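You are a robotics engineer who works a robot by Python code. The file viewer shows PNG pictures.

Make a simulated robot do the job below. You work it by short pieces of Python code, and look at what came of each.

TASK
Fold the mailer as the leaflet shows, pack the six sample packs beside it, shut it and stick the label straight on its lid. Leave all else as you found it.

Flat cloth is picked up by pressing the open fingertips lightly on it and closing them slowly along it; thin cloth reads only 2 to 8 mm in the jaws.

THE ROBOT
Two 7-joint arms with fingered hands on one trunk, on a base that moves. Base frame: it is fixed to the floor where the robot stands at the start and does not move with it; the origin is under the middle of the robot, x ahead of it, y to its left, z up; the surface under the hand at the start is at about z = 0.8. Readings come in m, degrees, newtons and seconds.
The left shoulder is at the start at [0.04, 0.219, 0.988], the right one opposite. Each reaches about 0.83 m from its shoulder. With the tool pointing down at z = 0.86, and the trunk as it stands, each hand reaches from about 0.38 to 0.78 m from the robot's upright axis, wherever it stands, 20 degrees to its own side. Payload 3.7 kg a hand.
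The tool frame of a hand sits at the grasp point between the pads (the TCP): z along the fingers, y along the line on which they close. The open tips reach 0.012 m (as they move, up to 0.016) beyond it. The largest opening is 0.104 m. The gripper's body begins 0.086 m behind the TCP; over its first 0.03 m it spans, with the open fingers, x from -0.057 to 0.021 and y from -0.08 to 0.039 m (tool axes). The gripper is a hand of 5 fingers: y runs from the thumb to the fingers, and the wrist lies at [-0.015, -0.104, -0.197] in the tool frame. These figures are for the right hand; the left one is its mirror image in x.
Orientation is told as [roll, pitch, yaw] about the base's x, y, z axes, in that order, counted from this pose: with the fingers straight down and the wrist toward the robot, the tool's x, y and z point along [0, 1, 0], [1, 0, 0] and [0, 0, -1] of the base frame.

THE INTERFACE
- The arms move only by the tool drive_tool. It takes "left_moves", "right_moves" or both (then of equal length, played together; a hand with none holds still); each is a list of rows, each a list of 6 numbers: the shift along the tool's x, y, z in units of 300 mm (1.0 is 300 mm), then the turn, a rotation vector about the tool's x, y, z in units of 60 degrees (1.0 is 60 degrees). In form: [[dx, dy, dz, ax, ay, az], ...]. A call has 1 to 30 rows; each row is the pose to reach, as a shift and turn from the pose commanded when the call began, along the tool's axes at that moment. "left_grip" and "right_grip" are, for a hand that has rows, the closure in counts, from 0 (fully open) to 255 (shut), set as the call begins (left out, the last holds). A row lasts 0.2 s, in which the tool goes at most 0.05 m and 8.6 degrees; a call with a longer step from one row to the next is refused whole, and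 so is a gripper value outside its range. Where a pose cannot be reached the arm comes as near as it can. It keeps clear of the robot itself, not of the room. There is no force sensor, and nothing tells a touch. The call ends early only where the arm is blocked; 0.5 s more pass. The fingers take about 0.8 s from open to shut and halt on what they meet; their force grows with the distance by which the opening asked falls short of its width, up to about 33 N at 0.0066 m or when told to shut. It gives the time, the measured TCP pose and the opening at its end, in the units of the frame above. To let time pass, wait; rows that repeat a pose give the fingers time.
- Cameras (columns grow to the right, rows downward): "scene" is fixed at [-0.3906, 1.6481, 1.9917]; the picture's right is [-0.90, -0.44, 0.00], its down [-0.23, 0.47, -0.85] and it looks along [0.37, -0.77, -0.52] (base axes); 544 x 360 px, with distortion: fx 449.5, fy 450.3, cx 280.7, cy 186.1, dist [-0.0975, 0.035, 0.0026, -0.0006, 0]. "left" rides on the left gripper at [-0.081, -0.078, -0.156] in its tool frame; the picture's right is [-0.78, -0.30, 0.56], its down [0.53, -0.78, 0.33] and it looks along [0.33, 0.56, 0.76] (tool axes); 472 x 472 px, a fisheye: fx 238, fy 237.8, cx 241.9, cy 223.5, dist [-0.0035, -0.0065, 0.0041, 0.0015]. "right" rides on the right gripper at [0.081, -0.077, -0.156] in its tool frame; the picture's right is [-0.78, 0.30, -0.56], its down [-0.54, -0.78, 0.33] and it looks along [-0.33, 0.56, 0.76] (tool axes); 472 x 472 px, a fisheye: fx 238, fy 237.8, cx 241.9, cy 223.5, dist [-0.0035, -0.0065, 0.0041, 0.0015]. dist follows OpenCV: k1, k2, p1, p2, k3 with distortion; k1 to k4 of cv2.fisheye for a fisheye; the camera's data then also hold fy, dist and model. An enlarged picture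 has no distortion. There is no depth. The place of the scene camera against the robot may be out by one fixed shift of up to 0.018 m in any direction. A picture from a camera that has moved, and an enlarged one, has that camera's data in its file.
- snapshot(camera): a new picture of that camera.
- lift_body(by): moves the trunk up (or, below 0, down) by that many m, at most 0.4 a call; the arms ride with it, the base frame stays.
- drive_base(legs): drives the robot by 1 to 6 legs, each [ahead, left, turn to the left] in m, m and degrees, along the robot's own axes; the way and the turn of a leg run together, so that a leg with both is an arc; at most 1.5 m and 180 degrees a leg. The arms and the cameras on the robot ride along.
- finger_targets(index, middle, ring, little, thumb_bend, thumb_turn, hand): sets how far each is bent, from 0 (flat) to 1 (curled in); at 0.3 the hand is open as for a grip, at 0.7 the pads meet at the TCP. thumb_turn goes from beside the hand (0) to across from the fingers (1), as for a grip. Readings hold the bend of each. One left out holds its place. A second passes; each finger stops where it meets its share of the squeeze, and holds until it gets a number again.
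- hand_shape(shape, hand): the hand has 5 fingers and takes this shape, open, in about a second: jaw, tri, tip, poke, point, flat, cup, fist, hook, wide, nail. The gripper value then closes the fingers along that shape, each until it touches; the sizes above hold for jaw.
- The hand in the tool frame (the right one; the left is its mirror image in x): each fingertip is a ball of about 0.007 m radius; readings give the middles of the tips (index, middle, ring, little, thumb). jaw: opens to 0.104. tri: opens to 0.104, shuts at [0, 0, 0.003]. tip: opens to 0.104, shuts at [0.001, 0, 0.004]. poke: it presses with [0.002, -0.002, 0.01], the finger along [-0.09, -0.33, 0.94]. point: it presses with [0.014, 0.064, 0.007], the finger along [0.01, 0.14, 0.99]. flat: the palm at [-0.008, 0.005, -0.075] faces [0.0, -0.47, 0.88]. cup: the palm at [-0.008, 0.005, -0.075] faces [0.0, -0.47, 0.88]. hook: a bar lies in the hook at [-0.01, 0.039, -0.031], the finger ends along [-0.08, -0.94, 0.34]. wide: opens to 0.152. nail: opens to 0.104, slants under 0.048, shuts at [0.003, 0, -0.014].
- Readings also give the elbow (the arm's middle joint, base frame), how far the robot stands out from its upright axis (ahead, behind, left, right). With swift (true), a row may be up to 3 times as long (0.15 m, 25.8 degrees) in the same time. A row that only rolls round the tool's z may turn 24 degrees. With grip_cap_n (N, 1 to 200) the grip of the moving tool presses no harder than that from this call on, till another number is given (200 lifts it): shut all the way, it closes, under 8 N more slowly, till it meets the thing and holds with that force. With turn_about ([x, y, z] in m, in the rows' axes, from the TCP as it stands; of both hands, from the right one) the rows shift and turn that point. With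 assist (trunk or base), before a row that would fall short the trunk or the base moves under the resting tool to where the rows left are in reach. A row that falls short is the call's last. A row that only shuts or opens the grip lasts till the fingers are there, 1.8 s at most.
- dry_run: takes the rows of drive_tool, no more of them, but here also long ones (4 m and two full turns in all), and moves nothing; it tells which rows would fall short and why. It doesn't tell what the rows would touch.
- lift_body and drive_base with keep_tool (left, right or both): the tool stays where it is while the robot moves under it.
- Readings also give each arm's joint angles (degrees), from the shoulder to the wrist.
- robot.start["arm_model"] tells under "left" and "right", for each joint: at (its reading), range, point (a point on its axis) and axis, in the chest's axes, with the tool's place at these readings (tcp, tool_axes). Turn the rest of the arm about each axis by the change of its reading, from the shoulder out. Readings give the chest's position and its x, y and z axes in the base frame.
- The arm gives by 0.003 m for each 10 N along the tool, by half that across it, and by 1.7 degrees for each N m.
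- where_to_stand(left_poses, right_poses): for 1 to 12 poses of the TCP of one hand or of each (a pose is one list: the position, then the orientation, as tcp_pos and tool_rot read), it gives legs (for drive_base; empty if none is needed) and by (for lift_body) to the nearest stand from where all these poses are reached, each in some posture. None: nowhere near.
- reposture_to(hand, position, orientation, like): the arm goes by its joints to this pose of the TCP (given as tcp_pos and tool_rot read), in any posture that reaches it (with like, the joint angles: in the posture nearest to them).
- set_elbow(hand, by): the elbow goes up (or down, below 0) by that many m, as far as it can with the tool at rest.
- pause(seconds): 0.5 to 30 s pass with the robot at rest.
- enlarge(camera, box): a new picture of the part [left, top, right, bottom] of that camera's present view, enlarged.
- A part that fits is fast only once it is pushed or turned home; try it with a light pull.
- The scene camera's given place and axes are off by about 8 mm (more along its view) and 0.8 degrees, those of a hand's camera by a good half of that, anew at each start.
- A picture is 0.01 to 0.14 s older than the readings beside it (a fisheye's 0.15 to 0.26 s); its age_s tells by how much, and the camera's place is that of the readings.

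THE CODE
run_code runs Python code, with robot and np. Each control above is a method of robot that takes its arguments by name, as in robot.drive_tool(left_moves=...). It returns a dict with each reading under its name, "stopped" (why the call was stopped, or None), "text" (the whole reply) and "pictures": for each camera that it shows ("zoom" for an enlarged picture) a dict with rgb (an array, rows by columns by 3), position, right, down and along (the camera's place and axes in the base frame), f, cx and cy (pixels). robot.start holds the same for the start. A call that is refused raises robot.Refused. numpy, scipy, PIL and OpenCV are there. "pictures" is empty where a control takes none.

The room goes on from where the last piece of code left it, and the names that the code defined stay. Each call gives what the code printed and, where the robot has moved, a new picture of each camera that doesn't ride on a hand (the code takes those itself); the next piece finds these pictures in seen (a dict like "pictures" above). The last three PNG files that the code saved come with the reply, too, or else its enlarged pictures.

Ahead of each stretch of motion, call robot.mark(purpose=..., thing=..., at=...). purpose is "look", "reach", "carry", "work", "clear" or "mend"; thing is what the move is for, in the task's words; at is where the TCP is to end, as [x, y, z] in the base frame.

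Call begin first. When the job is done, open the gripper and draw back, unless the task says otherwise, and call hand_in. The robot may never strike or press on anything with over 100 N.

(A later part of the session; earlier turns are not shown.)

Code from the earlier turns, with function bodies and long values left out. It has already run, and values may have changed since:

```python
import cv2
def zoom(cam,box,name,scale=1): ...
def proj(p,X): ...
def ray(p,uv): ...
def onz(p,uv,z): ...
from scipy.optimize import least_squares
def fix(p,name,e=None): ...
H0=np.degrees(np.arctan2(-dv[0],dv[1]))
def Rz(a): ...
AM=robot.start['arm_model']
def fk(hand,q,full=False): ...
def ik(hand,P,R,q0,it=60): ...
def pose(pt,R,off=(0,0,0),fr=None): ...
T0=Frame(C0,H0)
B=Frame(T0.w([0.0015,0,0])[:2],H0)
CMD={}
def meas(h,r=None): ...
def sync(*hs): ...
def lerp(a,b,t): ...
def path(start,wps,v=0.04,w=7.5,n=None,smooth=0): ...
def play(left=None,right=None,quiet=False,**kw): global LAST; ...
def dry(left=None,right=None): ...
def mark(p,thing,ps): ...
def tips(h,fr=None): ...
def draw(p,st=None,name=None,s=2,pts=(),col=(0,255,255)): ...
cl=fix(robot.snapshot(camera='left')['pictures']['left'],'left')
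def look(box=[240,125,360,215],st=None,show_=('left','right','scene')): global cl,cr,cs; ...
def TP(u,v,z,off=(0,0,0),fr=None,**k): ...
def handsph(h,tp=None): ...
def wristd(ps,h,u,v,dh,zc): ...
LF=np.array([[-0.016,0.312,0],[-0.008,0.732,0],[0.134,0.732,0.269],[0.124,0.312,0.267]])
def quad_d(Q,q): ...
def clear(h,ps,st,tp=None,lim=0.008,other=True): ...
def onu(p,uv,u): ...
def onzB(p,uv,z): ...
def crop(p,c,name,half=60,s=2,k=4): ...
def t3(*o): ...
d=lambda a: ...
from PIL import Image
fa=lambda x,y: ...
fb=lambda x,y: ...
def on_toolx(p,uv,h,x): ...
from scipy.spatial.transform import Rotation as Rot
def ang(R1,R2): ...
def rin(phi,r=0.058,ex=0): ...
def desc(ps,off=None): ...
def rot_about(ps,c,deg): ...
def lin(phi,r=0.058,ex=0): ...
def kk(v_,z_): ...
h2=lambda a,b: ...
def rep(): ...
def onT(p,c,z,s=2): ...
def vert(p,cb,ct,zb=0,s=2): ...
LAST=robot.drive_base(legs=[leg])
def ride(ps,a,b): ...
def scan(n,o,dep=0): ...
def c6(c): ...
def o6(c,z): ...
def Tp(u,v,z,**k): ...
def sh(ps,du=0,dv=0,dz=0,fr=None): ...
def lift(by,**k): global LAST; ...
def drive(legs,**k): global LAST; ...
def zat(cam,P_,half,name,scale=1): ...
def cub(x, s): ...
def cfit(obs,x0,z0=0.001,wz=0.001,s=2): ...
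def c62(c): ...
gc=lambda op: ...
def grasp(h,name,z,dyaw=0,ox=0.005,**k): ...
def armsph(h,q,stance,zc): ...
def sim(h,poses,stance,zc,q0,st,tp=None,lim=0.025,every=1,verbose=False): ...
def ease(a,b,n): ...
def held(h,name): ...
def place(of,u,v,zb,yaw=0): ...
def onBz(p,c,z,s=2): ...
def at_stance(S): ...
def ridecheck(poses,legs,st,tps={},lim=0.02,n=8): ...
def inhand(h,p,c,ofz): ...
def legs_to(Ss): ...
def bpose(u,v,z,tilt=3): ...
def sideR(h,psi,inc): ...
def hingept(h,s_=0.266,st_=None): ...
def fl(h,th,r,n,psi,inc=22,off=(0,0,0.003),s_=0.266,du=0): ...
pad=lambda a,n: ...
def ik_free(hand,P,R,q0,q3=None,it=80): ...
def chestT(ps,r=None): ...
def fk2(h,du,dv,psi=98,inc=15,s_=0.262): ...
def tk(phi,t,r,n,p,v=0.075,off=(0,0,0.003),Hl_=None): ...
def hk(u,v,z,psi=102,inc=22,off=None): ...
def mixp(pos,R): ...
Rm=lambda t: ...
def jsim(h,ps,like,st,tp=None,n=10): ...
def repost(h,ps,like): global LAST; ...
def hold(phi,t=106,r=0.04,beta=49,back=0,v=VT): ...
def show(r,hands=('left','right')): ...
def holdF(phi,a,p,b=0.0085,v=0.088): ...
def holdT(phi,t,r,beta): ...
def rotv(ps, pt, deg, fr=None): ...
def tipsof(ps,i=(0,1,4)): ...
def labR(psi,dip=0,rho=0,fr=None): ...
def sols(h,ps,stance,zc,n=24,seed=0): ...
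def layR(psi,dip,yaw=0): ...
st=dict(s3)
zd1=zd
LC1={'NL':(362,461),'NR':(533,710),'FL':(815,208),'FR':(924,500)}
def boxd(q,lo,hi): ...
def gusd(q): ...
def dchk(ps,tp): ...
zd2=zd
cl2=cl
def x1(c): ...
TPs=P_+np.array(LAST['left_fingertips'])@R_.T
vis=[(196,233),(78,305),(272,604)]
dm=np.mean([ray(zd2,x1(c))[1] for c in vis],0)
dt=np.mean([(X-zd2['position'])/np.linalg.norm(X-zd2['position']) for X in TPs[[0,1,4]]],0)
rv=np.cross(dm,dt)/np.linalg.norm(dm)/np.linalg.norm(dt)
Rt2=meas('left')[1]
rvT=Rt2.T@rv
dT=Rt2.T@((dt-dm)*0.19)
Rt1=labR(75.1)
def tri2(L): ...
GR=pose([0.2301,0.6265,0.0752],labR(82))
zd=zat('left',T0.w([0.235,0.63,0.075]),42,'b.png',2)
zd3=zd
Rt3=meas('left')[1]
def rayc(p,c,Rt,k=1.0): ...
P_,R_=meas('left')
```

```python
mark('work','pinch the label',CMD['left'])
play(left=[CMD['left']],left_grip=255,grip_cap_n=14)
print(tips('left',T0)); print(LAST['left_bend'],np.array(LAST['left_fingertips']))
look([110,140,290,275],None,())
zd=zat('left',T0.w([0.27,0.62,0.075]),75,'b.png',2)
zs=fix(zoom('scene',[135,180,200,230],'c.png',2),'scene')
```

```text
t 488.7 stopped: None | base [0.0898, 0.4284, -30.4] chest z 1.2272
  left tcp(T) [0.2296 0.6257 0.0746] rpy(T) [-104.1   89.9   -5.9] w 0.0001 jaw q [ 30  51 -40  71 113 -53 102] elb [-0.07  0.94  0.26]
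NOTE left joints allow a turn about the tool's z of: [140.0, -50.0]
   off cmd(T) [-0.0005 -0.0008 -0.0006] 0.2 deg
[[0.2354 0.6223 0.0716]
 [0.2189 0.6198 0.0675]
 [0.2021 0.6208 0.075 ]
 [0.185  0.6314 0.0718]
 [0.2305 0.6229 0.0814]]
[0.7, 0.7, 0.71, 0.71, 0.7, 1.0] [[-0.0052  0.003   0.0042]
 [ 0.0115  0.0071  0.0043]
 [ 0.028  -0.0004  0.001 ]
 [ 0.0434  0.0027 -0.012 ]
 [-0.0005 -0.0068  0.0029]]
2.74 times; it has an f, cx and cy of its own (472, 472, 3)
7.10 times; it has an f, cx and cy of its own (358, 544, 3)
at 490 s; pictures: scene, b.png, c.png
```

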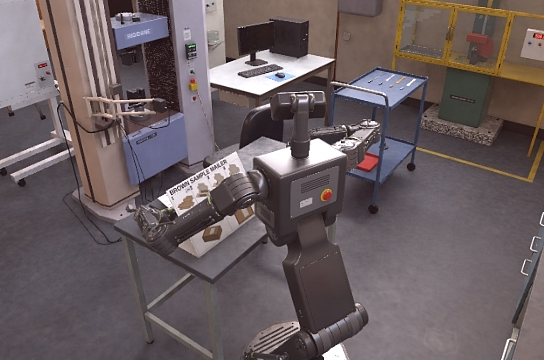

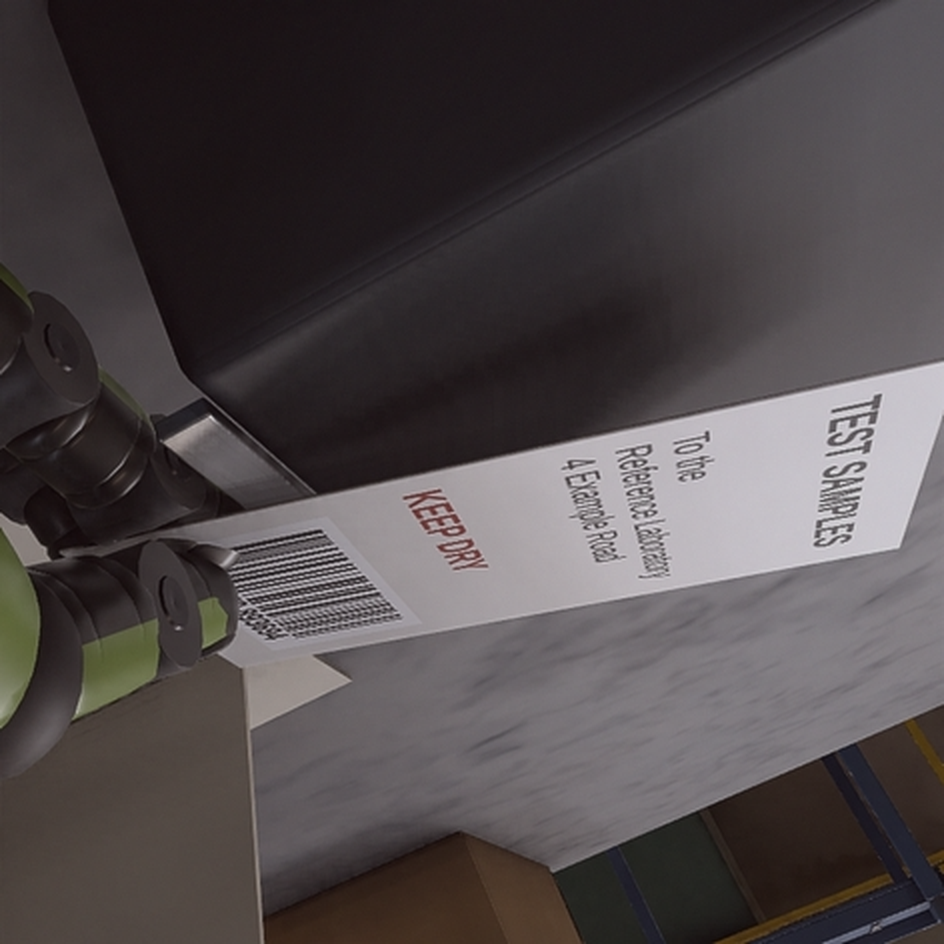

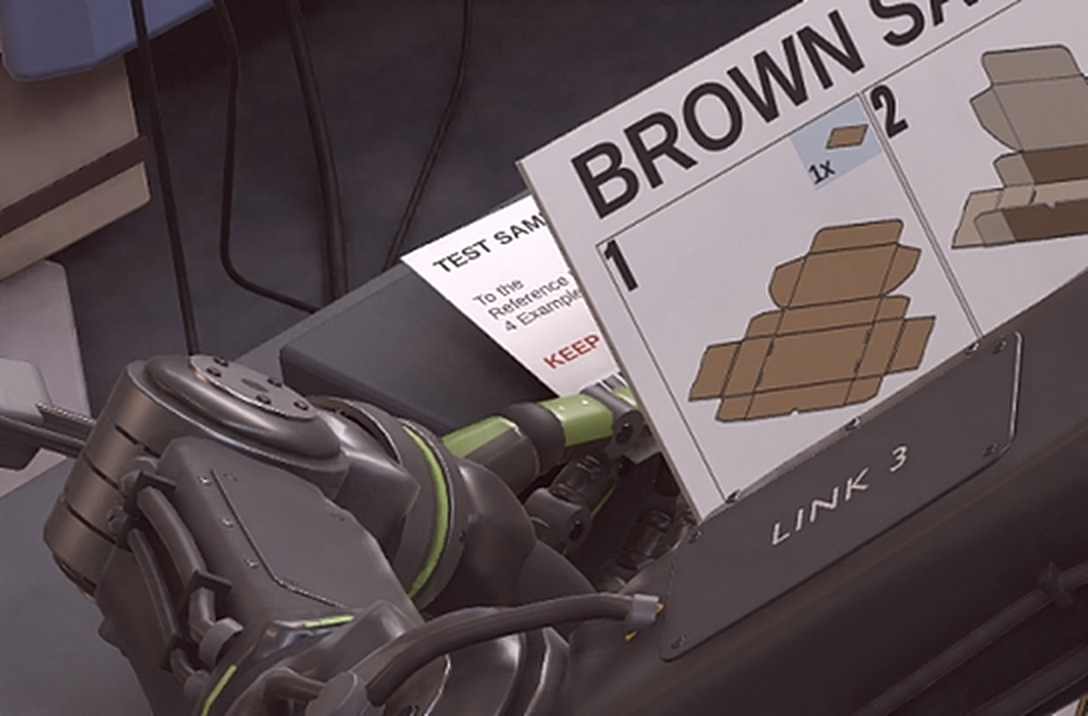

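```python
zd=zat('left',T0.w([0.275,0.615,0.085]),88,'b.png',2); zd4=zd
LW,LH=0.1135,0.0757
Hlab=cv2.getPerspectiveTransform(np.float32([LC1[k] for k in ('NL','NR','FL','FR')]),np.float32([[-LW/2,LH/2],[-LW/2,-LH/2],[LW/2,LH/2],[LW/2,-LH/2]]))
def labxy(c): v_=Hlab@np.array([*c,1.]); return v_[:2]/v_[2]
draw(cl,None,'a.png')
print(labxy((521,413)),labxy((641,622)),labxy((551,672)))
```

```text
2.17 times; it has an f, cx and cy of its own (472, 472, 3)
[-0.0207  0.0301] [-0.021  -0.0302] [-0.0473 -0.0306]
at 492 s; pictures: b.png, a.png
```

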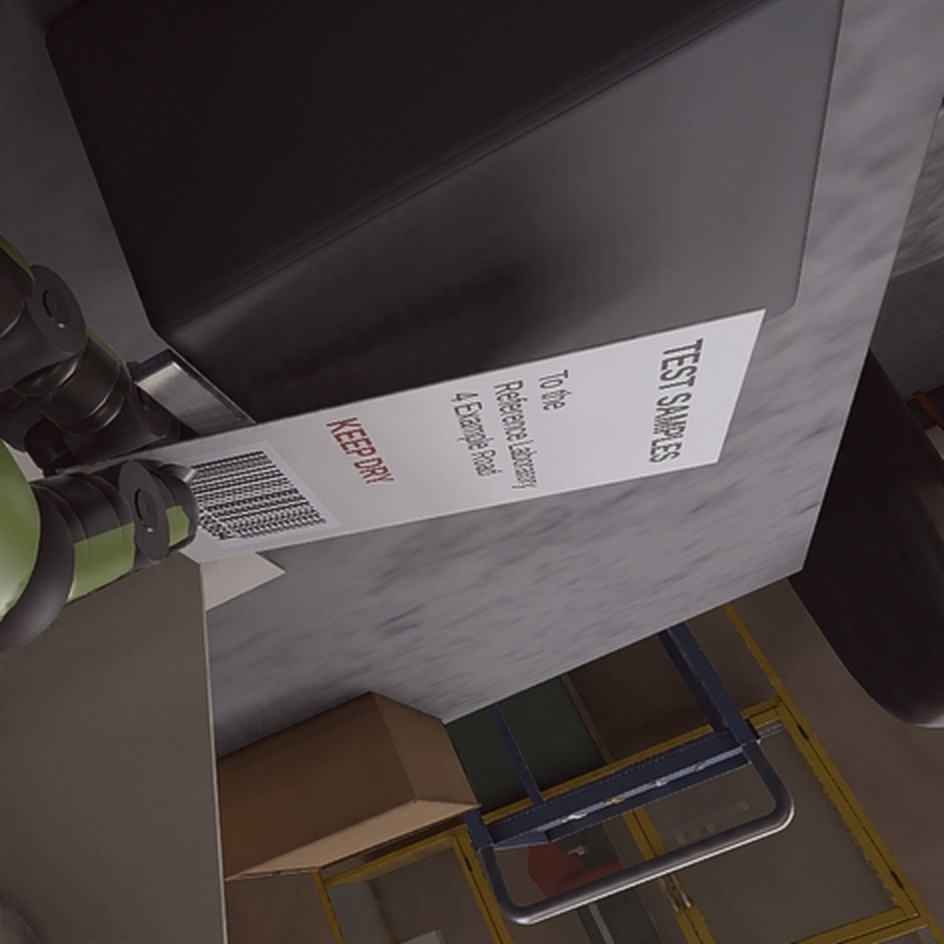

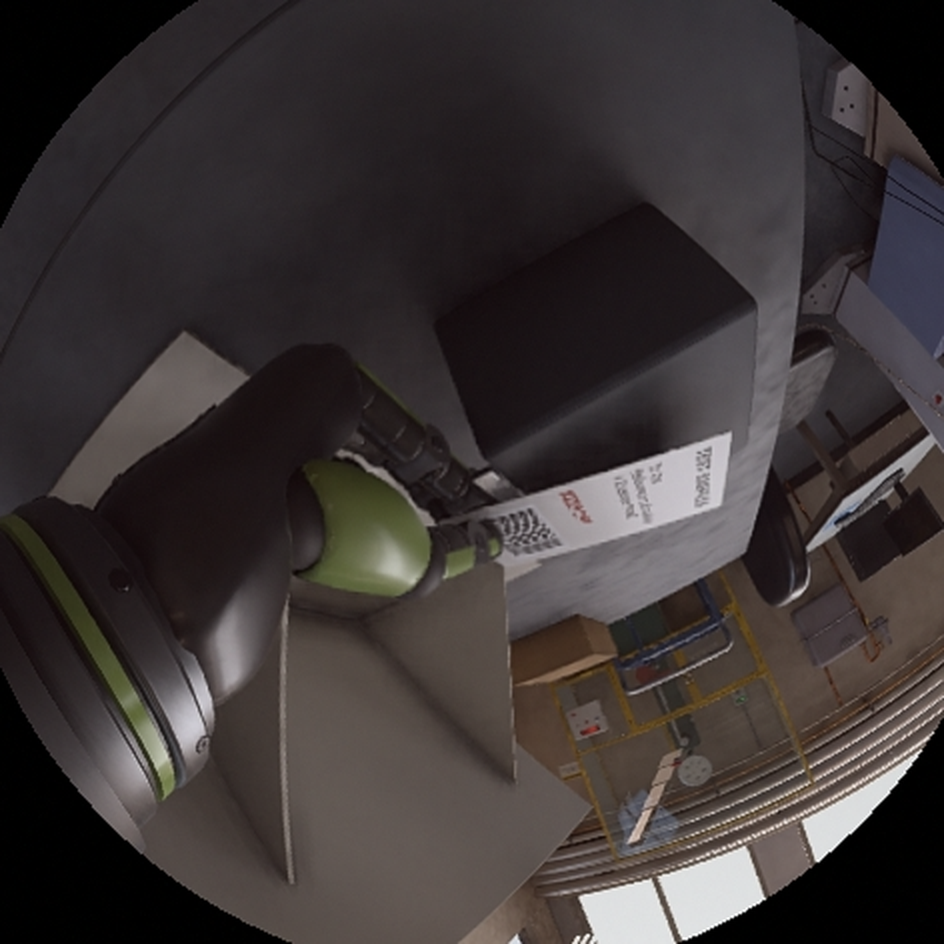

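```python
LP={'NL':(-LW/2,LH/2),'NR':(-LW/2,-LH/2),'FL':(LW/2,LH/2),'FR':(LW/2,-LH/2),'bFL':(-0.0208,0.0301),'bFR':(-0.0208,-0.0302),'bNR':(-0.0473,-0.0304),'bNL':(-0.0473,0.0301)}
def lfit(rays_,X0,R0):
    def res(x):
        Rl=Rot.from_rotvec(x[3:]).as_matrix()@R0; out=[]
        for (o,d_),k in rays_: out+=list(np.cross(X0+x[:3]+Rl@np.array([*LP[k],0])-o,d_)*1000)
        return np.array(out)
    r=least_squares(res,np.zeros(6),x_scale=[.001]*3+[.01]*3); Rl=Rot.from_rotvec(r.x[3:]).as_matrix()@R0
    print('res mm',np.linalg.norm(r.fun.reshape(-1,3),axis=1).round(2)); return X0+r.x[:3],Rl
def lcorn(L): return L[0]+np.array([[*LP[k],0] for k in ('NL','NR','FR','FL')])@L[1].T
P_,R_=meas('left')
ob={'NL':(50,473),'NR':(200,563),'FL':(766,309),'FR':(717,461),'bFL':(267,441),'bFR':(341,524),'bNR':(221,548)}
Lw=lfit([(rayc(zd4,c,R_),k) for k,c in ob.items()],T0.w([0.275,0.6,0.085]),T0.R)
print(T0.l(lcorn(Lw)).round(4), Rot.from_matrix(T0.R.T@Lw[1]).as_euler('xyz',degrees=True).round(1))
LT=(R_.T@(Lw[0]-P_),R_.T@Lw[1]); print('label in tool',LT)
print('tips in label frame\n',((P_+np.array(LAST['left_fingertips'])@R_.T)-Lw[0])@Lw[1])
print('scene FL',((np.array(proj(zs,lcorn(Lw)[3])).ravel()+.5)*2-.5),'seen (401,259); before',((np.array(proj(zs,T0.w([0.333,0.637,0.0742]))).ravel()+.5)*2-.5),'seen (386,341)')
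```

```text
res mm [0.54 0.77 0.18 0.16 0.6  0.45 0.93]
[[0.2199 0.6413 0.0759]
 [0.2136 0.5659 0.074 ]
 [0.3236 0.5561 0.1001]
 [0.3299 0.6316 0.1019]] [  1.4 -13.3  -5.1]
label in tool (array([-0.0379, -0.0133,  0.0327]), array([[-0.9475, -0.2243,  0.2277],
       [-0.2281, -0.0245, -0.9733],
       [ 0.2239, -0.9742, -0.028 ]]))
tips in label frame
 [[-0.0411  0.0201 -0.0076]
 [-0.0578  0.0161 -0.0078]
 [-0.0725  0.0158  0.0033]
 [-0.0907  0.025   0.0042]
 [-0.0436  0.0205  0.003 ]]
scene FL [401.4819 269.7955] seen (401,259); before [393.4586 348.3619] seen (386,341)
at 492 s; pictures: none, as the robot has not moved
```

```python
ZL=0.079
def layL(dl,du=0.001,dv=0,dz=0,yaw=0,rho=0):
    # label with its right edge on the lid, turned up by dl about that edge
    Rl=Rz(yaw)@Rot.from_euler('y',rho,degrees=True).as_matrix()@Rot.from_euler('x',dl,degrees=True).as_matrix()
    e_=np.array([du,dv,ZL+dz])+Rz(yaw)@np.array([0,-LH/2,0])
    return (B.w(e_+Rl@np.array([0,LH/2,0])),B.R@Rl)
def toolfor(L,LT_=None):
    LT_=LT_ or LT; R=L[1]@LT_[1].T; return (L[0]-R@LT_[0],R)
tpl=np.array(LAST['left_fingertips']); C_,r2,n2=handsph('left',tpl)
for dl in (25,30,33,36):
    ps=toolfor(layL(dl)); q=B.l(ps[0]+C_@ps[1].T); d_=q[:,2]-r2-ZL; print(dl,'%.1f'%(d_.min()*1000),n2[d_.argmin()],q[d_.argmin()].round(3),B.l(ps[0]).round(3))
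PLp=toolfor(layL(33))
PIN=TP(0.0,-0.030,0.091,off=(-0.011,0.059,0.004),yaw=70,pitch=0)
rg=np.array(AM['left']['range']); rgr=np.array(AM['right']['range'])
for S_ in ((-0.474,-0.19,1.8),(-0.474,-0.19,-12),(-0.474,-0.19,-22),(-0.5,-0.24,-5),(-0.5,-0.24,-15),(-0.53,-0.2,-10),(-0.53,-0.14,-20),(-0.47,-0.1,-22)):
    o=T0.w([S_[0],S_[1],0]); o[2]=1.225; Rc=Rz(H0+S_[2])
    q,ep,er,pts=ik('left',Rc.T@(PLp[0]-o),Rc.T@PLp[1],[55,50,-60,95,95,-65,140]); qq,ep2,er2,pts2=ik('right',Rc.T@(PIN[0]-o),Rc.T@PIN[1],[76,40,-93,100,82,-43,-9])
    print(S_,q.round().astype(int),round(ep,3),'w %.2f'%wristd(PLp,'left',*S_,1.225),'|',qq.round().astype(int),round(ep2,3),'w %.2f'%wristd(PIN,'right',*S_,1.225))
```

```text
25 -9.0 f1 [-0.07   0.053  0.079] [-0.045  0.019  0.102]
30 -1.7 f1 [-0.067  0.043  0.086] [-0.045  0.017  0.107]
33 2.6 f1 [-0.067  0.043  0.09 ] [-0.045  0.015  0.109]
36 6.8 f1 [-0.067  0.042  0.094] [-0.045  0.013  0.112]
(-0.474, -0.19, 1.8) [ 42  25 -47 102  60 -94 160] 0.0 w 0.42 | [ 59  39 -73  99  74 -55 -14] 0.0 w 0.43
(-0.474, -0.19, -12) [ 26  36 -28 114  58 -98 164] 0.0 w 0.36 | [ 62  19 -74  85  77 -59 -24] 0.0 w 0.48
(-0.474, -0.19, -22) [ 11  41 -12 122  58 -99 165] 0.0 w 0.33 | [ 64   6 -76  73  81 -60 -32] 0.0 w 0.51
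(-0.5, -0.24, -5) [ 46  45 -52 104  72 -83 159] 0.0 w 0.41 | [ 63  19 -74  82  75 -57 -18] 0.0 w 0.49
(-0.5, -0.24, -15) [ 34  59 -43 112  74 -79 163] 0.0 w 0.37 | [ 64   5 -75  70  78 -58 -27] 0.0 w 0.52
(-0.53, -0.2, -10) [ 43  41 -46 100  68 -86 161] 0.0 w 0.42 | [ 64  13 -71  69  81 -60 -33] 0.0 w 0.53
(-0.53, -0.14, -20) [ 27  32 -23 106  54 -99 163] 0.0 w 0.40 | [ 66   4 -70  56  87 -64 -48] 0.0 w 0.56
(-0.47, -0.1, -22) [  17   14  -12  118   36 -114  160] 0.0 w 0.35 | [ 63  16 -71  76  86 -64 -42] 0.0 w 0.51
at 492 s; pictures: none, as the robot has not moved
```

```python
def swivel(h,ps,S_,zc,q0,steps=40):
    o=T0.w([S_[0],S_[1],0]); o[2]=zc; Rc=Rz(H0+S_[2]); P,R=Rc.T@(ps[0]-o),Rc.T@ps[1]; rg_=np.array(AM[h]['range'])
    q00,ep,er,_=ik(h,P,R,q0); out=[]
    if ep>0.002: return out
    for sg in (1,-1):
        q=q00.copy(); nprev=None
        for k in range(steps):
            p,r,pts,axs=fk(h,q,True); J=np.vstack([np.cross(axs,p-pts).T,0.3*axs.T]); n_=np.linalg.svd(J)[2][-1]
            if nprev is None: n_=n_*sg
            elif n_@nprev<0: n_=-n_
            nprev=n_; q,ep,er,pts=ik(h,P,R,q+n_*7,it=5)
            if ep>0.002 or er>1: break
            out.append((T0.l(o+Rc@pts[3])[2],q.copy(),np.minimum(q-rg_[:,0],rg_[:,1]-q).min()))
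    return sorted(out,key=lambda s:s[0])
for S_ in ((-0.474,-0.19,1.8),(-0.474,-0.19,15),(-0.474,-0.10,1.8),(-0.53,-0.19,1.8),(-0.5,-0.25,10),(-0.52,-0.12,10)):
    sw=swivel('left',PLp,S_,1.225,[55,50,-60,95,95,-65,140]); print(S_,'w %.2f'%wristd(PLp,'left',*S_,1.225))
    for zt in (0.2,0.27,0.34,0.41):
        if sw:
            s_=min(sw,key=lambda s:abs(s[0]-zt)); print('    %.2f'%s_[0],s_[1].round().astype(int),round(s_[2]))
```

```text
(-0.474, -0.19, 1.8) w 0.42
    0.20 [ 39  23 -43 102  57 -97 159] 13
    0.27 [ 54  33 -64 102  70 -82 166] 6
    0.34 [ 71  36 -87 102  80 -67 171] 1
    0.41 [  89   34 -110  102   91  -51  171] 1
(-0.474, -0.19, 15) w 0.46
    0.20 [  42    4  -43   89   49 -102  147] 13
    0.28 [ 60  16 -71  89  72 -81 159] 13
    0.33 [ 73  18 -89  89  84 -69 161] 11
    0.41 [  89   16 -110   89  100  -52  161] 11
(-0.474, -0.1, 1.8) w 0.44
    0.20 [ 41   9 -47  95  49 -98 164] 8
    0.24 [ 52  17 -63  95  61 -87 171] 1
    0.24 [ 52  17 -63  95  61 -87 171] 1
    0.24 [ 52  17 -63  95  61 -87 171] 1
(-0.53, -0.19, 1.8) w 0.47
    0.20 [  40   12  -32   87   48 -102  146] 13
    0.27 [ 56  27 -62  87  71 -83 157] 15
    0.34 [ 72  31 -85  87  85 -68 161] 11
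    0.40 [  87   29 -108   87   99  -53  160] 12
(-0.5, -0.25, 10) w 0.47
    0.20 [  40   13  -34   88   50 -104  140] 11
    0.27 [ 57  27 -63  88  73 -84 151] 21
    0.34 [ 73  30 -86  88  87 -69 154] 18
    0.41 [  88   28 -109   88  102  -54  152] 20
(-0.52, -0.12, 10) w 0.51
    0.20 [  41  -10  -32   76   32 -103  141] 12
    0.27 [ 60   7 -68  76  67 -82 159] 13
    0.34 [ 74  10 -89  76  85 -67 162] 10
    0.41 [  88    7 -110   76  104  -52  161] 11
at 492 s; pictures: none, as the robot has not moved
```

```python
sc_=fix(robot.snapshot(camera='scene')['pictures']['scene'],'scene')
for c in ((373,212),(412,170),(328,271)): print(T0.l(onz(sc_,c,0.0)).round(2))
for S_ in ((-0.5,-0.27,8),(-0.51,-0.28,4),(-0.5,-0.3,8),(-0.52,-0.27,0)):
    sw=swivel('left',PLp,S_,1.225,[55,50,-60,95,95,-65,140]); o=T0.w([S_[0],S_[1],0]); o[2]=1.225; Rc=Rz(H0+S_[2])
    qq,ep2,er2,pts2=ik('right',Rc.T@(PIN[0]-o),Rc.T@PIN[1],[76,40,-93,100,82,-43,-9])
    print(S_,'w %.2f'%wristd(PLp,'left',*S_,1.225),'right',qq.round().astype(int),'w %.2f'%wristd(PIN,'right',*S_,1.225))
    for zt in (0.24,0.30,0.36):
        s_=min(sw,key=lambda s:abs(s[0]-zt)); print('    %.2f'%s_[0],s_[1].round().astype(int),round(s_[2]))
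sync('left'); c0=CMD['left']
RLc2=pose([0.255,0.655,0.375],labR(76,0))
U1=sh(c0,-0.006,0.002,0.012,T0); U2=sh(c0,-0.004,0.01,0.07,T0); U3=(sh(c0,0.025,0.025,0.17,T0)[0],lerp(c0,RLc2,0.3)[1])
pu=ease(c0,U1,2)+path(U1,[U2,U3,RLc2],v=0.035,smooth=1)
for p_ in pu: print(T0.l(p_[0]).round(3),dchk(p_,tpl))
dry(left=pu)
```

```text
[-0.04 -1.09 -0.8 ]
[-0.05 -1.92 -0.8 ]
[-0.08 -0.3  -0.8 ]
(-0.5, -0.27, 8) w 0.46 right [ 61  33 -73  94  69 -54  -5] w 0.45
    0.24 [ 49  28 -50  91  67 -91 147] 24
    0.31 [ 63  34 -73  91  81 -76 151] 21
    0.36 [ 76  36 -92  91  91 -65 152] 20
(-0.51, -0.28, 4) w 0.45 right [ 62  25 -73  86  71 -55 -10] w 0.47
    0.24 [ 45  31 -44  92  66 -93 146] 22
    0.31 [ 63  40 -72  92  82 -75 151] 21
    0.36 [ 76  42 -92  92  92 -64 152] 20
(-0.5, -0.3, 8) w 0.46 right [ 62  28 -74  91  67 -55  -3] w 0.46
    0.24 [ 48  30 -47  90  68 -92 143] 23
    0.29 [ 59  37 -66  90  79 -80 147] 25
    0.36 [ 75  39 -90  90  92 -66 148] 24
(-0.52, -0.27, 0) w 0.45 right [ 63  19 -73  80  74 -56 -16] w 0.50
    0.24 [ 43  34 -41  94  66 -93 148] 22
    0.31 [ 61  44 -69  94  81 -75 153] 19
    0.36 [ 74  45 -89  94  90 -65 154] 18
[0.227 0.627 0.081] ['gus~f3 18', 'disp~f0 14', 'bar~f0 6', 'lab~f0 -5', 'tab~f1 29']
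[0.224 0.628 0.087] ['gus~f3 17', 'disp~f0 17', 'bar~f0 9', 'lab~f0 -8']
[0.225 0.632 0.119] ['gus~f3 28', 'disp~f0 22', 'bar~f0 15', 'lab~f1 4']
[0.229 0.637 0.151] []
[0.237 0.641 0.182] []
[0.246 0.646 0.213] []
[0.251 0.649 0.245] []
[0.255 0.652 0.277] []
[0.255 0.653 0.31 ] []
[0.255 0.654 0.342] []
[0.255 0.655 0.375] []
every row is in reach
left fingertips at the last pose, as now bent (base frame): [[0.749, 0.405, 1.173], [0.731, 0.405, 1.17], [0.714, 0.406, 1.178], [0.698, 0.418, 1.175], [0.743, 0.406, 1.182]]
at 496 s; pictures: scene
```

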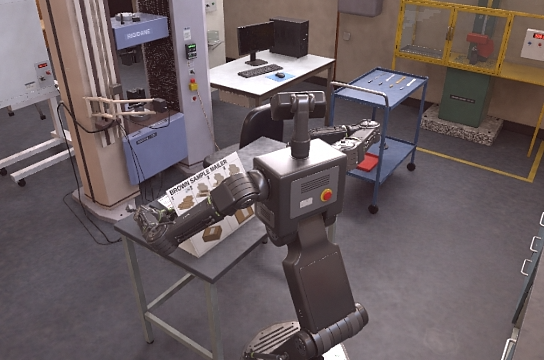

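```python
mark('carry','label to the mailer lid',RLc2)
play(left=pu)
print(LAST['left_bend'],np.array(LAST['left_fingertips']))
look([110,110,290,245],None,('scene',))
P_,R_=meas('left'); Lw=(P_+R_@LT[0],R_@LT[1])
zd=zat('left',Lw[0],88,'b.png',2); draw(zd,None,'b.png',pts=list(lcorn(Lw))); draw(cl,None,'a.png')
```

```text
t 498.4 stopped: None | base [0.0897, 0.4284, -30.4] chest z 1.2273
  left tcp(T) [0.2545 0.6571 0.3758] rpy(T) [ 13.4  89.7 117.1] w 0.0001 jaw q [ 60  65 -36  86 109 -74 139] elb [-0.04  0.97  0.36]
NOTE left joints allow a turn about the tool's z of: [360.0, -70.0]
   off cmd(T) [-0.0005  0.0021  0.0008] 0.4 deg
[0.68, 0.7, 0.72, 0.72, 0.7, 1.0] [[-0.0054  0.0037  0.0054]
 [ 0.0113  0.0072  0.0029]
 [ 0.0276 -0.0009  0.0014]
 [ 0.0427  0.0013 -0.0119]
 [-0.0002 -0.0053  0.0025]]
2.13 times; it has an f, cx and cy of its own (472, 472, 3)
at 500 s; pictures: scene, c.png, b.png, a.png
```

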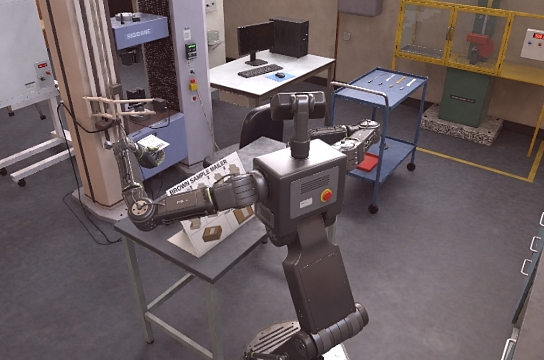

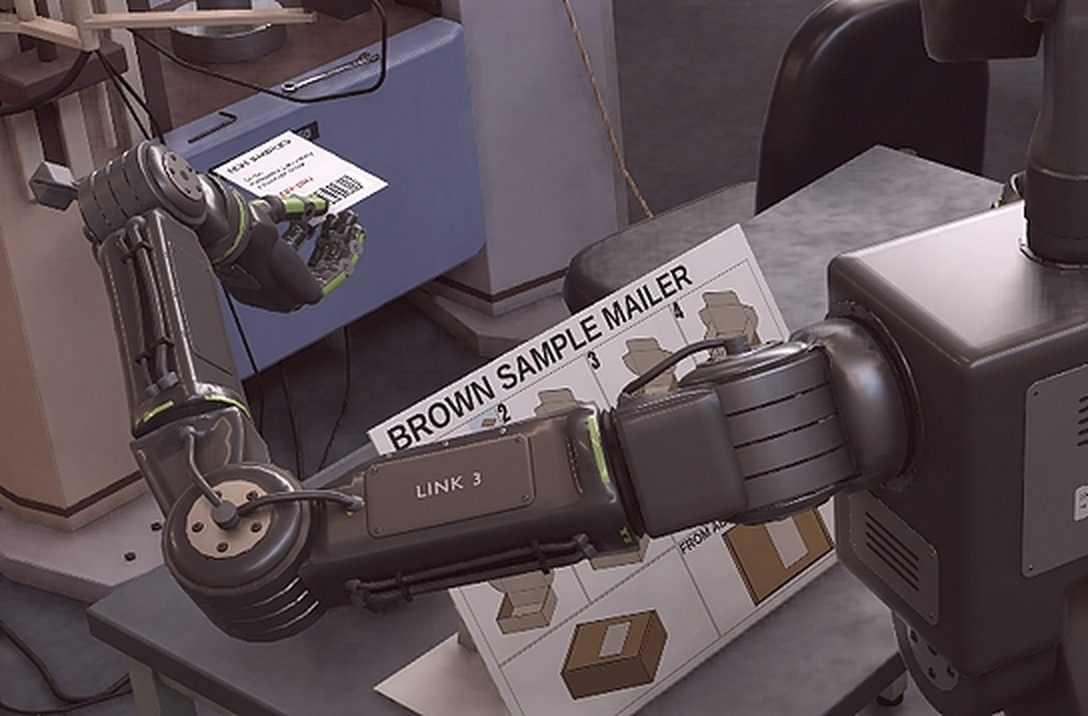

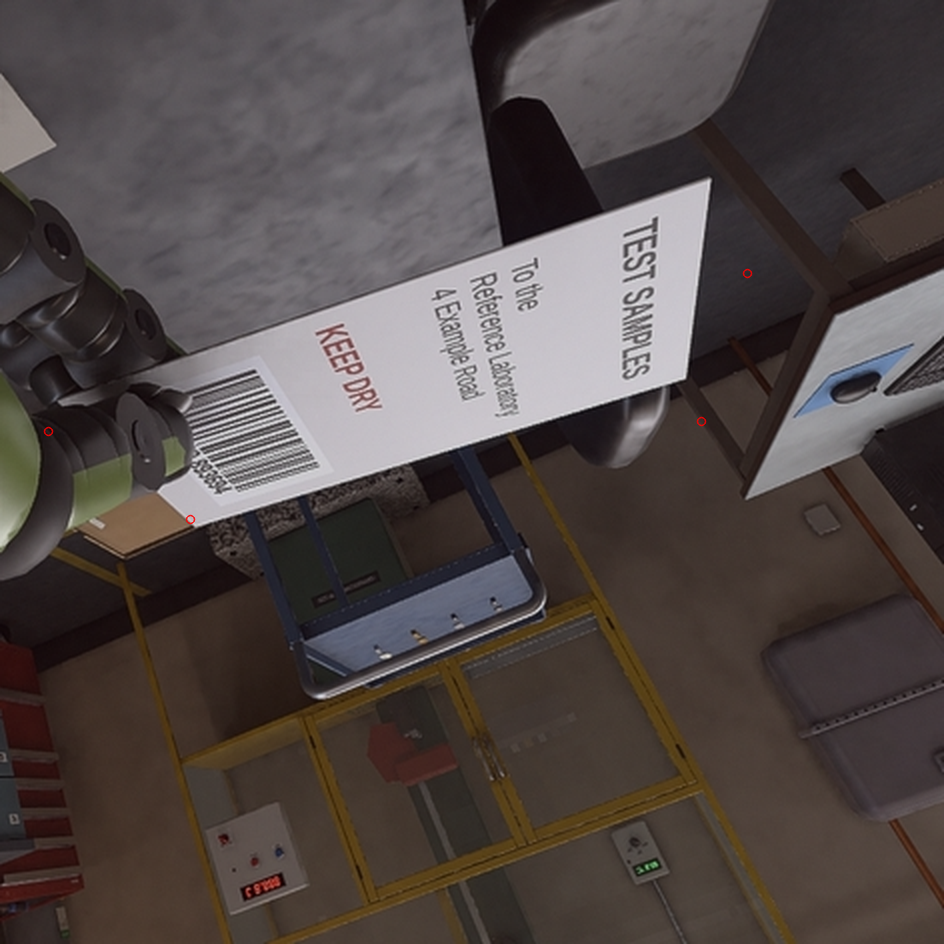

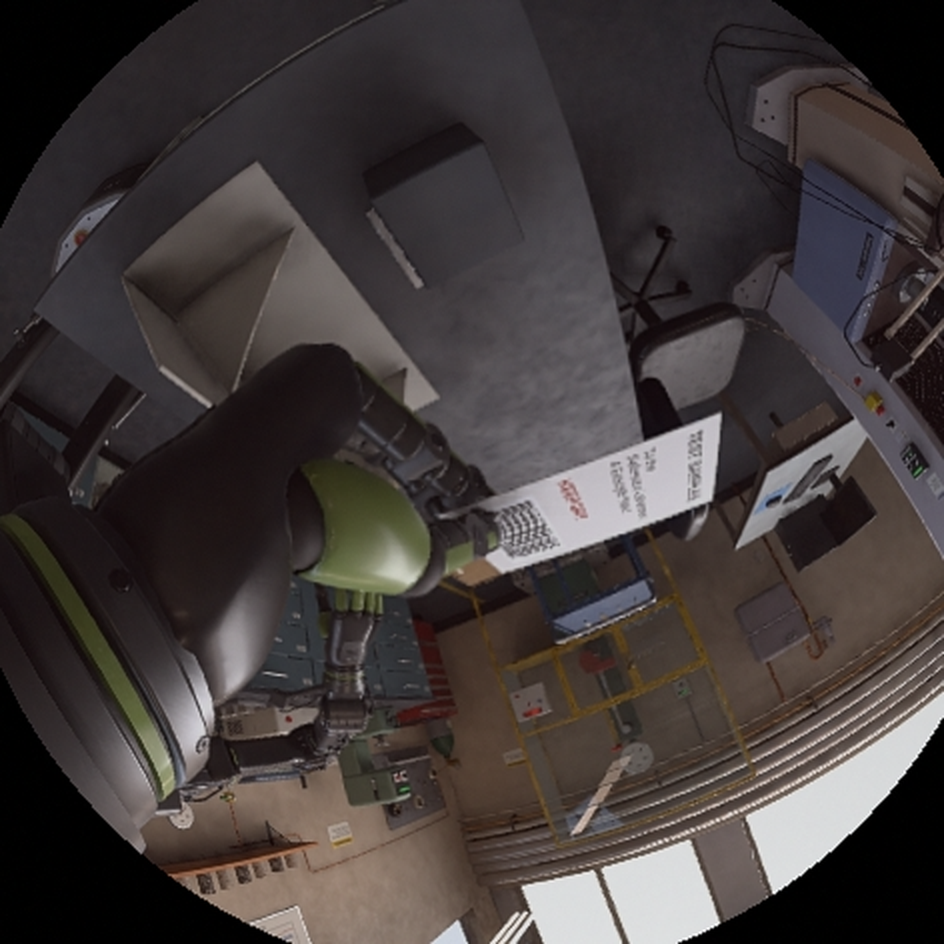

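```python
ob={'NL':(60,404),'NR':(193,527),'FL':(711,179),'FR':(686,380),'bFL':(261,355),'bFR':(333,475),'bNR':(221,506)}
Lw=lfit([(rayc(zd,c,R_),k) for k,c in ob.items()],*Lw)
LT=(R_.T@(Lw[0]-P_),R_.T@Lw[1]); print(Rot.from_matrix(T0.R.T@Lw[1]).as_euler('xyz',degrees=True).round(1),'rel. labR(82):',Rot.from_matrix(T0.R.T@labR(82)@LT[1]).as_euler('xyz',degrees=True).round(1))
print('tips in label frame\n',((P_+np.array(LAST['left_fingertips'])@R_.T)-Lw[0])@Lw[1])
PLp=toolfor(layL(33)); SP=(-0.505,-0.30,7)
sw=swivel('left',PLp,SP,1.225,[55,50,-60,95,95,-65,140])
for zt in (0.24,0.30,0.36):
    s_=min(sw,key=lambda s:abs(s[0]-zt)); print('    %.2f'%s_[0],s_[1].round().astype(int),round(s_[2]))
x_,y_,h_=LAST['robot x, y, heading']; stn=(*T0.l([x_,y_,0])[:2],h_-H0); qr=np.array(LAST['left_joint angles']); C_,r2,n2=handsph('left')
for t_ in np.linspace(0,1,9):
    S_=tuple(np.array(stn)*(1-t_)+np.array(SP)*t_); p_=ride(meas('left'),(x_,y_,h_),at_stance(S_)); pr=ride(meas('right'),(x_,y_,h_),at_stance(S_))
    X,r_,nm_,pts=armsph('left',qr,S_,1.225)
    print(round(t_,2),T0.l(p_[0]).round(2),'arm %.3f hand %.3f'%((quad_d(LF,T0.l(X))-r_).min(),(quad_d(LF,T0.l(p_[0]+C_@p_[1].T))-r2).min()),T0.l(pr[0]).round(2),clear('right',pr,st,lim=0.04,other=False))
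lg=legs_to([SP]); print(lg)
```

```text
res mm [0.53 0.42 0.34 0.35 0.34 0.47 0.34]
[-4.5 -6.4 -1.1] rel. labR(82): [-4.8 -6.5 -6.7]
tips in label frame
 [[-0.0421  0.0207 -0.0062]
 [-0.0592  0.019  -0.0079]
 [-0.0743  0.0155  0.0018]
 [-0.0924  0.0245  0.0024]
 [-0.0468  0.0214  0.0035]]
    0.24 [ 47  32 -48  96  60 -92 144] 23
    0.29 [ 59  38 -66  96  70 -81 149] 23
    0.36 [ 76  41 -91  96  81 -66 153] 19
0.0 [0.25 0.66 0.38] arm 0.186 hand 0.097 [-0.08  0.28  0.17] []
0.12 [0.23 0.59 0.38] arm 0.151 hand 0.085 [-0.07  0.19  0.17] []
0.25 [0.21 0.52 0.38] arm 0.148 hand 0.076 [-0.07  0.11  0.17] []
0.38 [0.18 0.45 0.38] arm 0.163 hand 0.063 [-0.07  0.02  0.17] []
0.5 [0.16 0.38 0.38] arm 0.179 hand 0.056 [-0.07 -0.07  0.17] []
0.62 [0.13 0.3  0.38] arm 0.196 hand 0.060 [-0.08 -0.15  0.17] []
0.75 [0.09 0.23 0.38] arm 0.218 hand 0.088 [-0.08 -0.24  0.17] []
0.88 [0.06 0.16 0.38] arm 0.246 hand 0.149 [-0.09 -0.32  0.17] []
1.0 [0.02 0.08 0.38] arm 0.291 hand 0.225 [-0.09 -0.4   0.17] []
[[-0.0069969318045206555, -0.8849074031673537, 28.087885646298254]]
at 500 s; pictures: none, as the robot has not moved
```

```python
mark('carry','label to the mailer lid',PLp)
drive(lg)
print(LAST['left_bend'],np.array(LAST['left_fingertips']))
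look([240,80,375,195],None,('right','scene'))
P_,R_=meas('left'); Lw=(P_+R_@LT[0],R_@LT[1])
zd=zat('left',Lw[0],88,'a.png',2); draw(zd,None,'a.png',pts=list(lcorn(Lw)))
```

```text
t 504.8 stopped: None | base [-0.1574, -0.3974, -1.8] chest z 1.2266
  left tcp(T) [0.023  0.097  0.3763] rpy(T) [  48.3   89.8 -179.1] w 0.0001 jaw q [ 60  65 -36  86 109 -74 140] elb [-0.39  0.24  0.37]
  right tcp(T) [-0.0897 -0.3873  0.1692] rpy(T) [ 0.3  0.3 60.4] w 0.0961 jaw q [ 78  65 -89 127  73 -49  13] elb [-0.25 -0.76  0.39]
stance [-0.501 -0.286] 7.5
[0.68, 0.7, 0.72, 0.72, 0.7, 1.0] [[-0.0054  0.0037  0.0054]
 [ 0.0113  0.0072  0.0029]
 [ 0.0276 -0.0009  0.0014]
 [ 0.0427  0.0013 -0.0119]
 [-0.0002 -0.0053  0.0025]]
2.12 times; it has an f, cx and cy of its own (472, 472, 3)
at 507 s; pictures: scene, b.png, c.png, a.png
```

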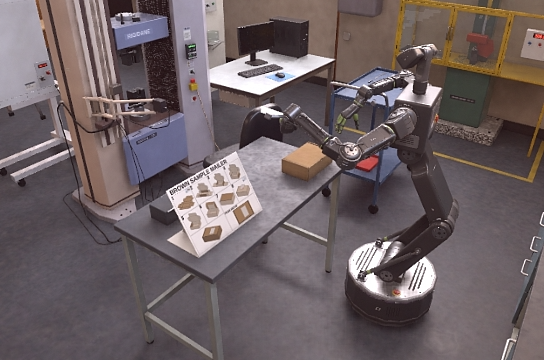

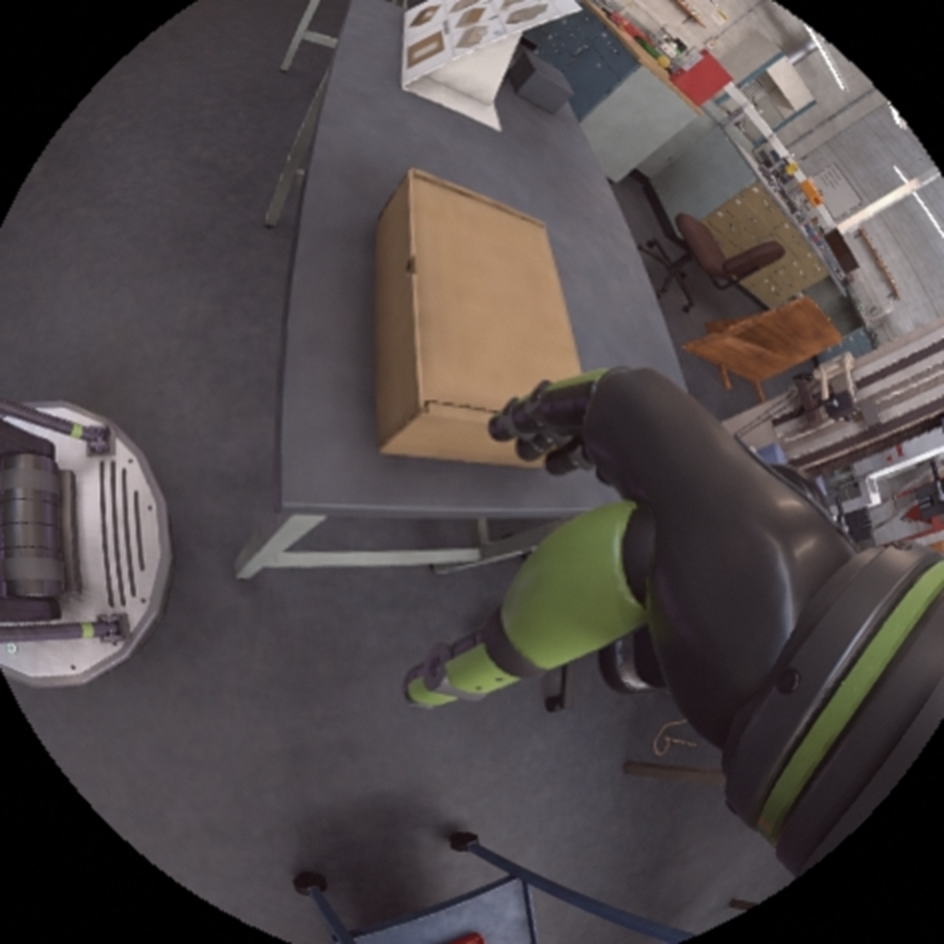

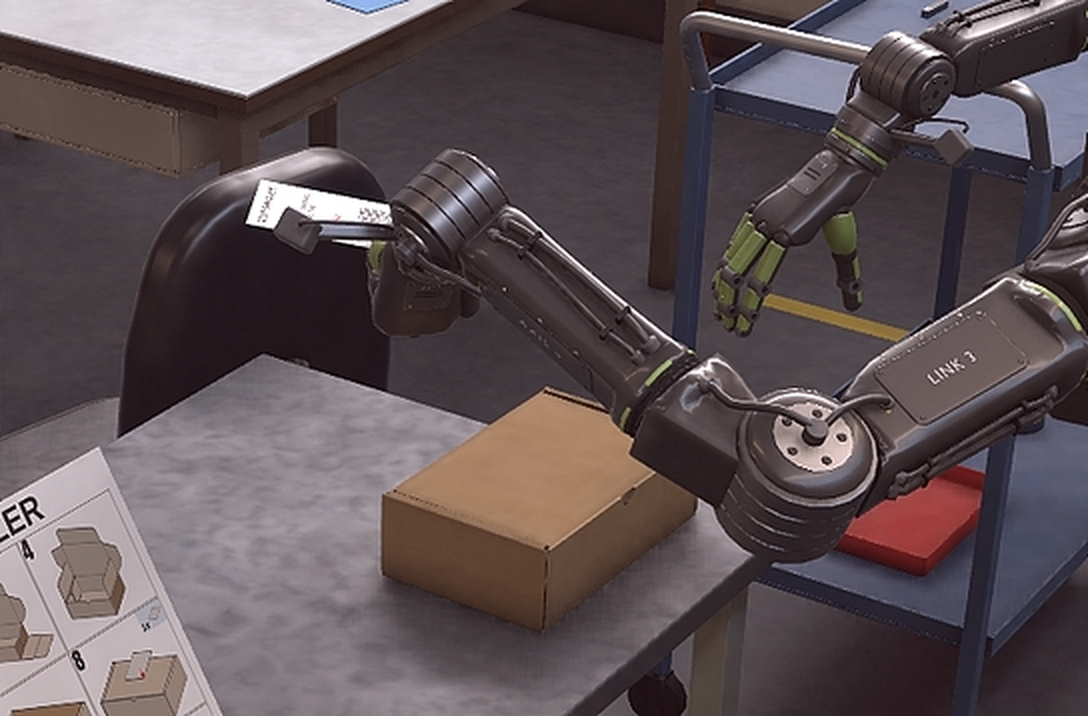

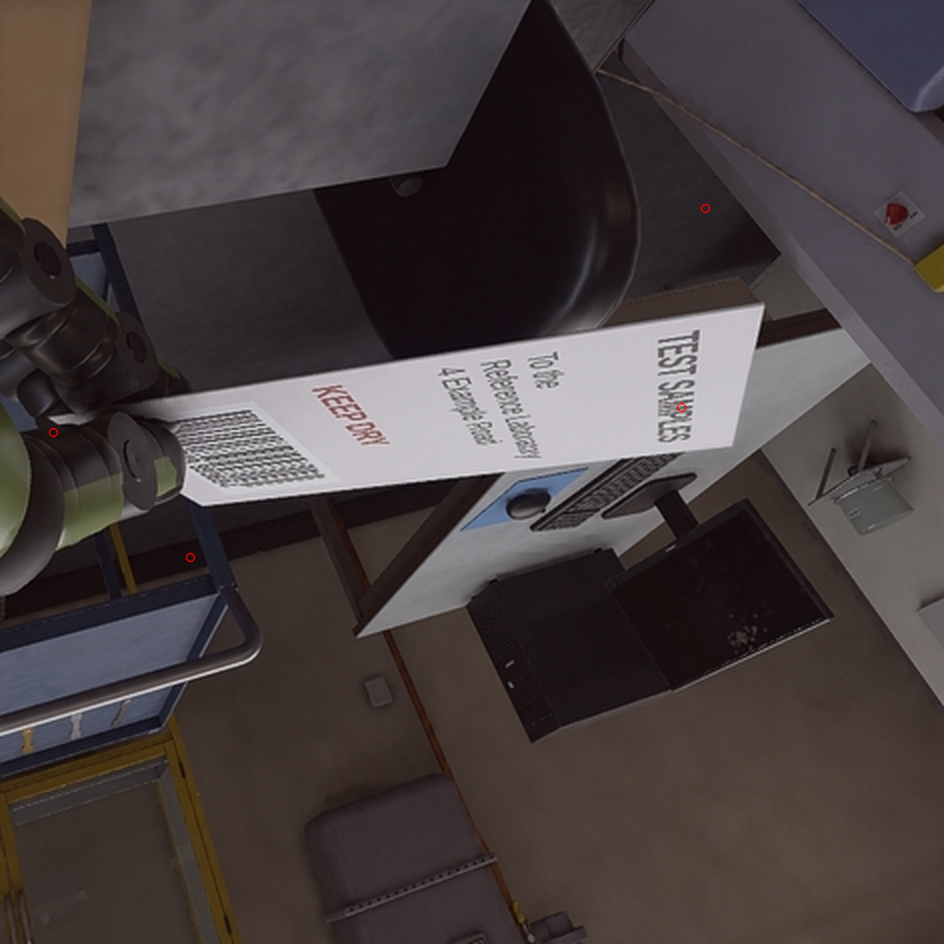

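```python
ims=[]
for i in range(4):
    zq=zat('left',Lw[0],88,'a.png',1); ims.append(np.asarray(zq['rgb']).astype(np.uint8))
Image.fromarray(np.vstack([np.hstack(ims[:2]),np.hstack(ims[2:])])).save('a.png')
zq2=zat('left',P_,32,'b.png',2)
r_=robot.snapshot(camera='left'); print(r_['text']); print([k for k in r_])
```

```text
2.12 times; it has an f, cx and cy of its own (472, 472, 3)
2.12 times; it has an f, cx and cy of its own (472, 472, 3)
2.12 times; it has an f, cx and cy of its own (472, 472, 3)
2.12 times; it has an f, cx and cy of its own (472, 472, 3)
7.03 times; it has an f, cx and cy of its own (472, 472, 3)
taken
['stopped', 'text', 'taken', 'pictures']
at 512 s; pictures: a.png, b.png
```

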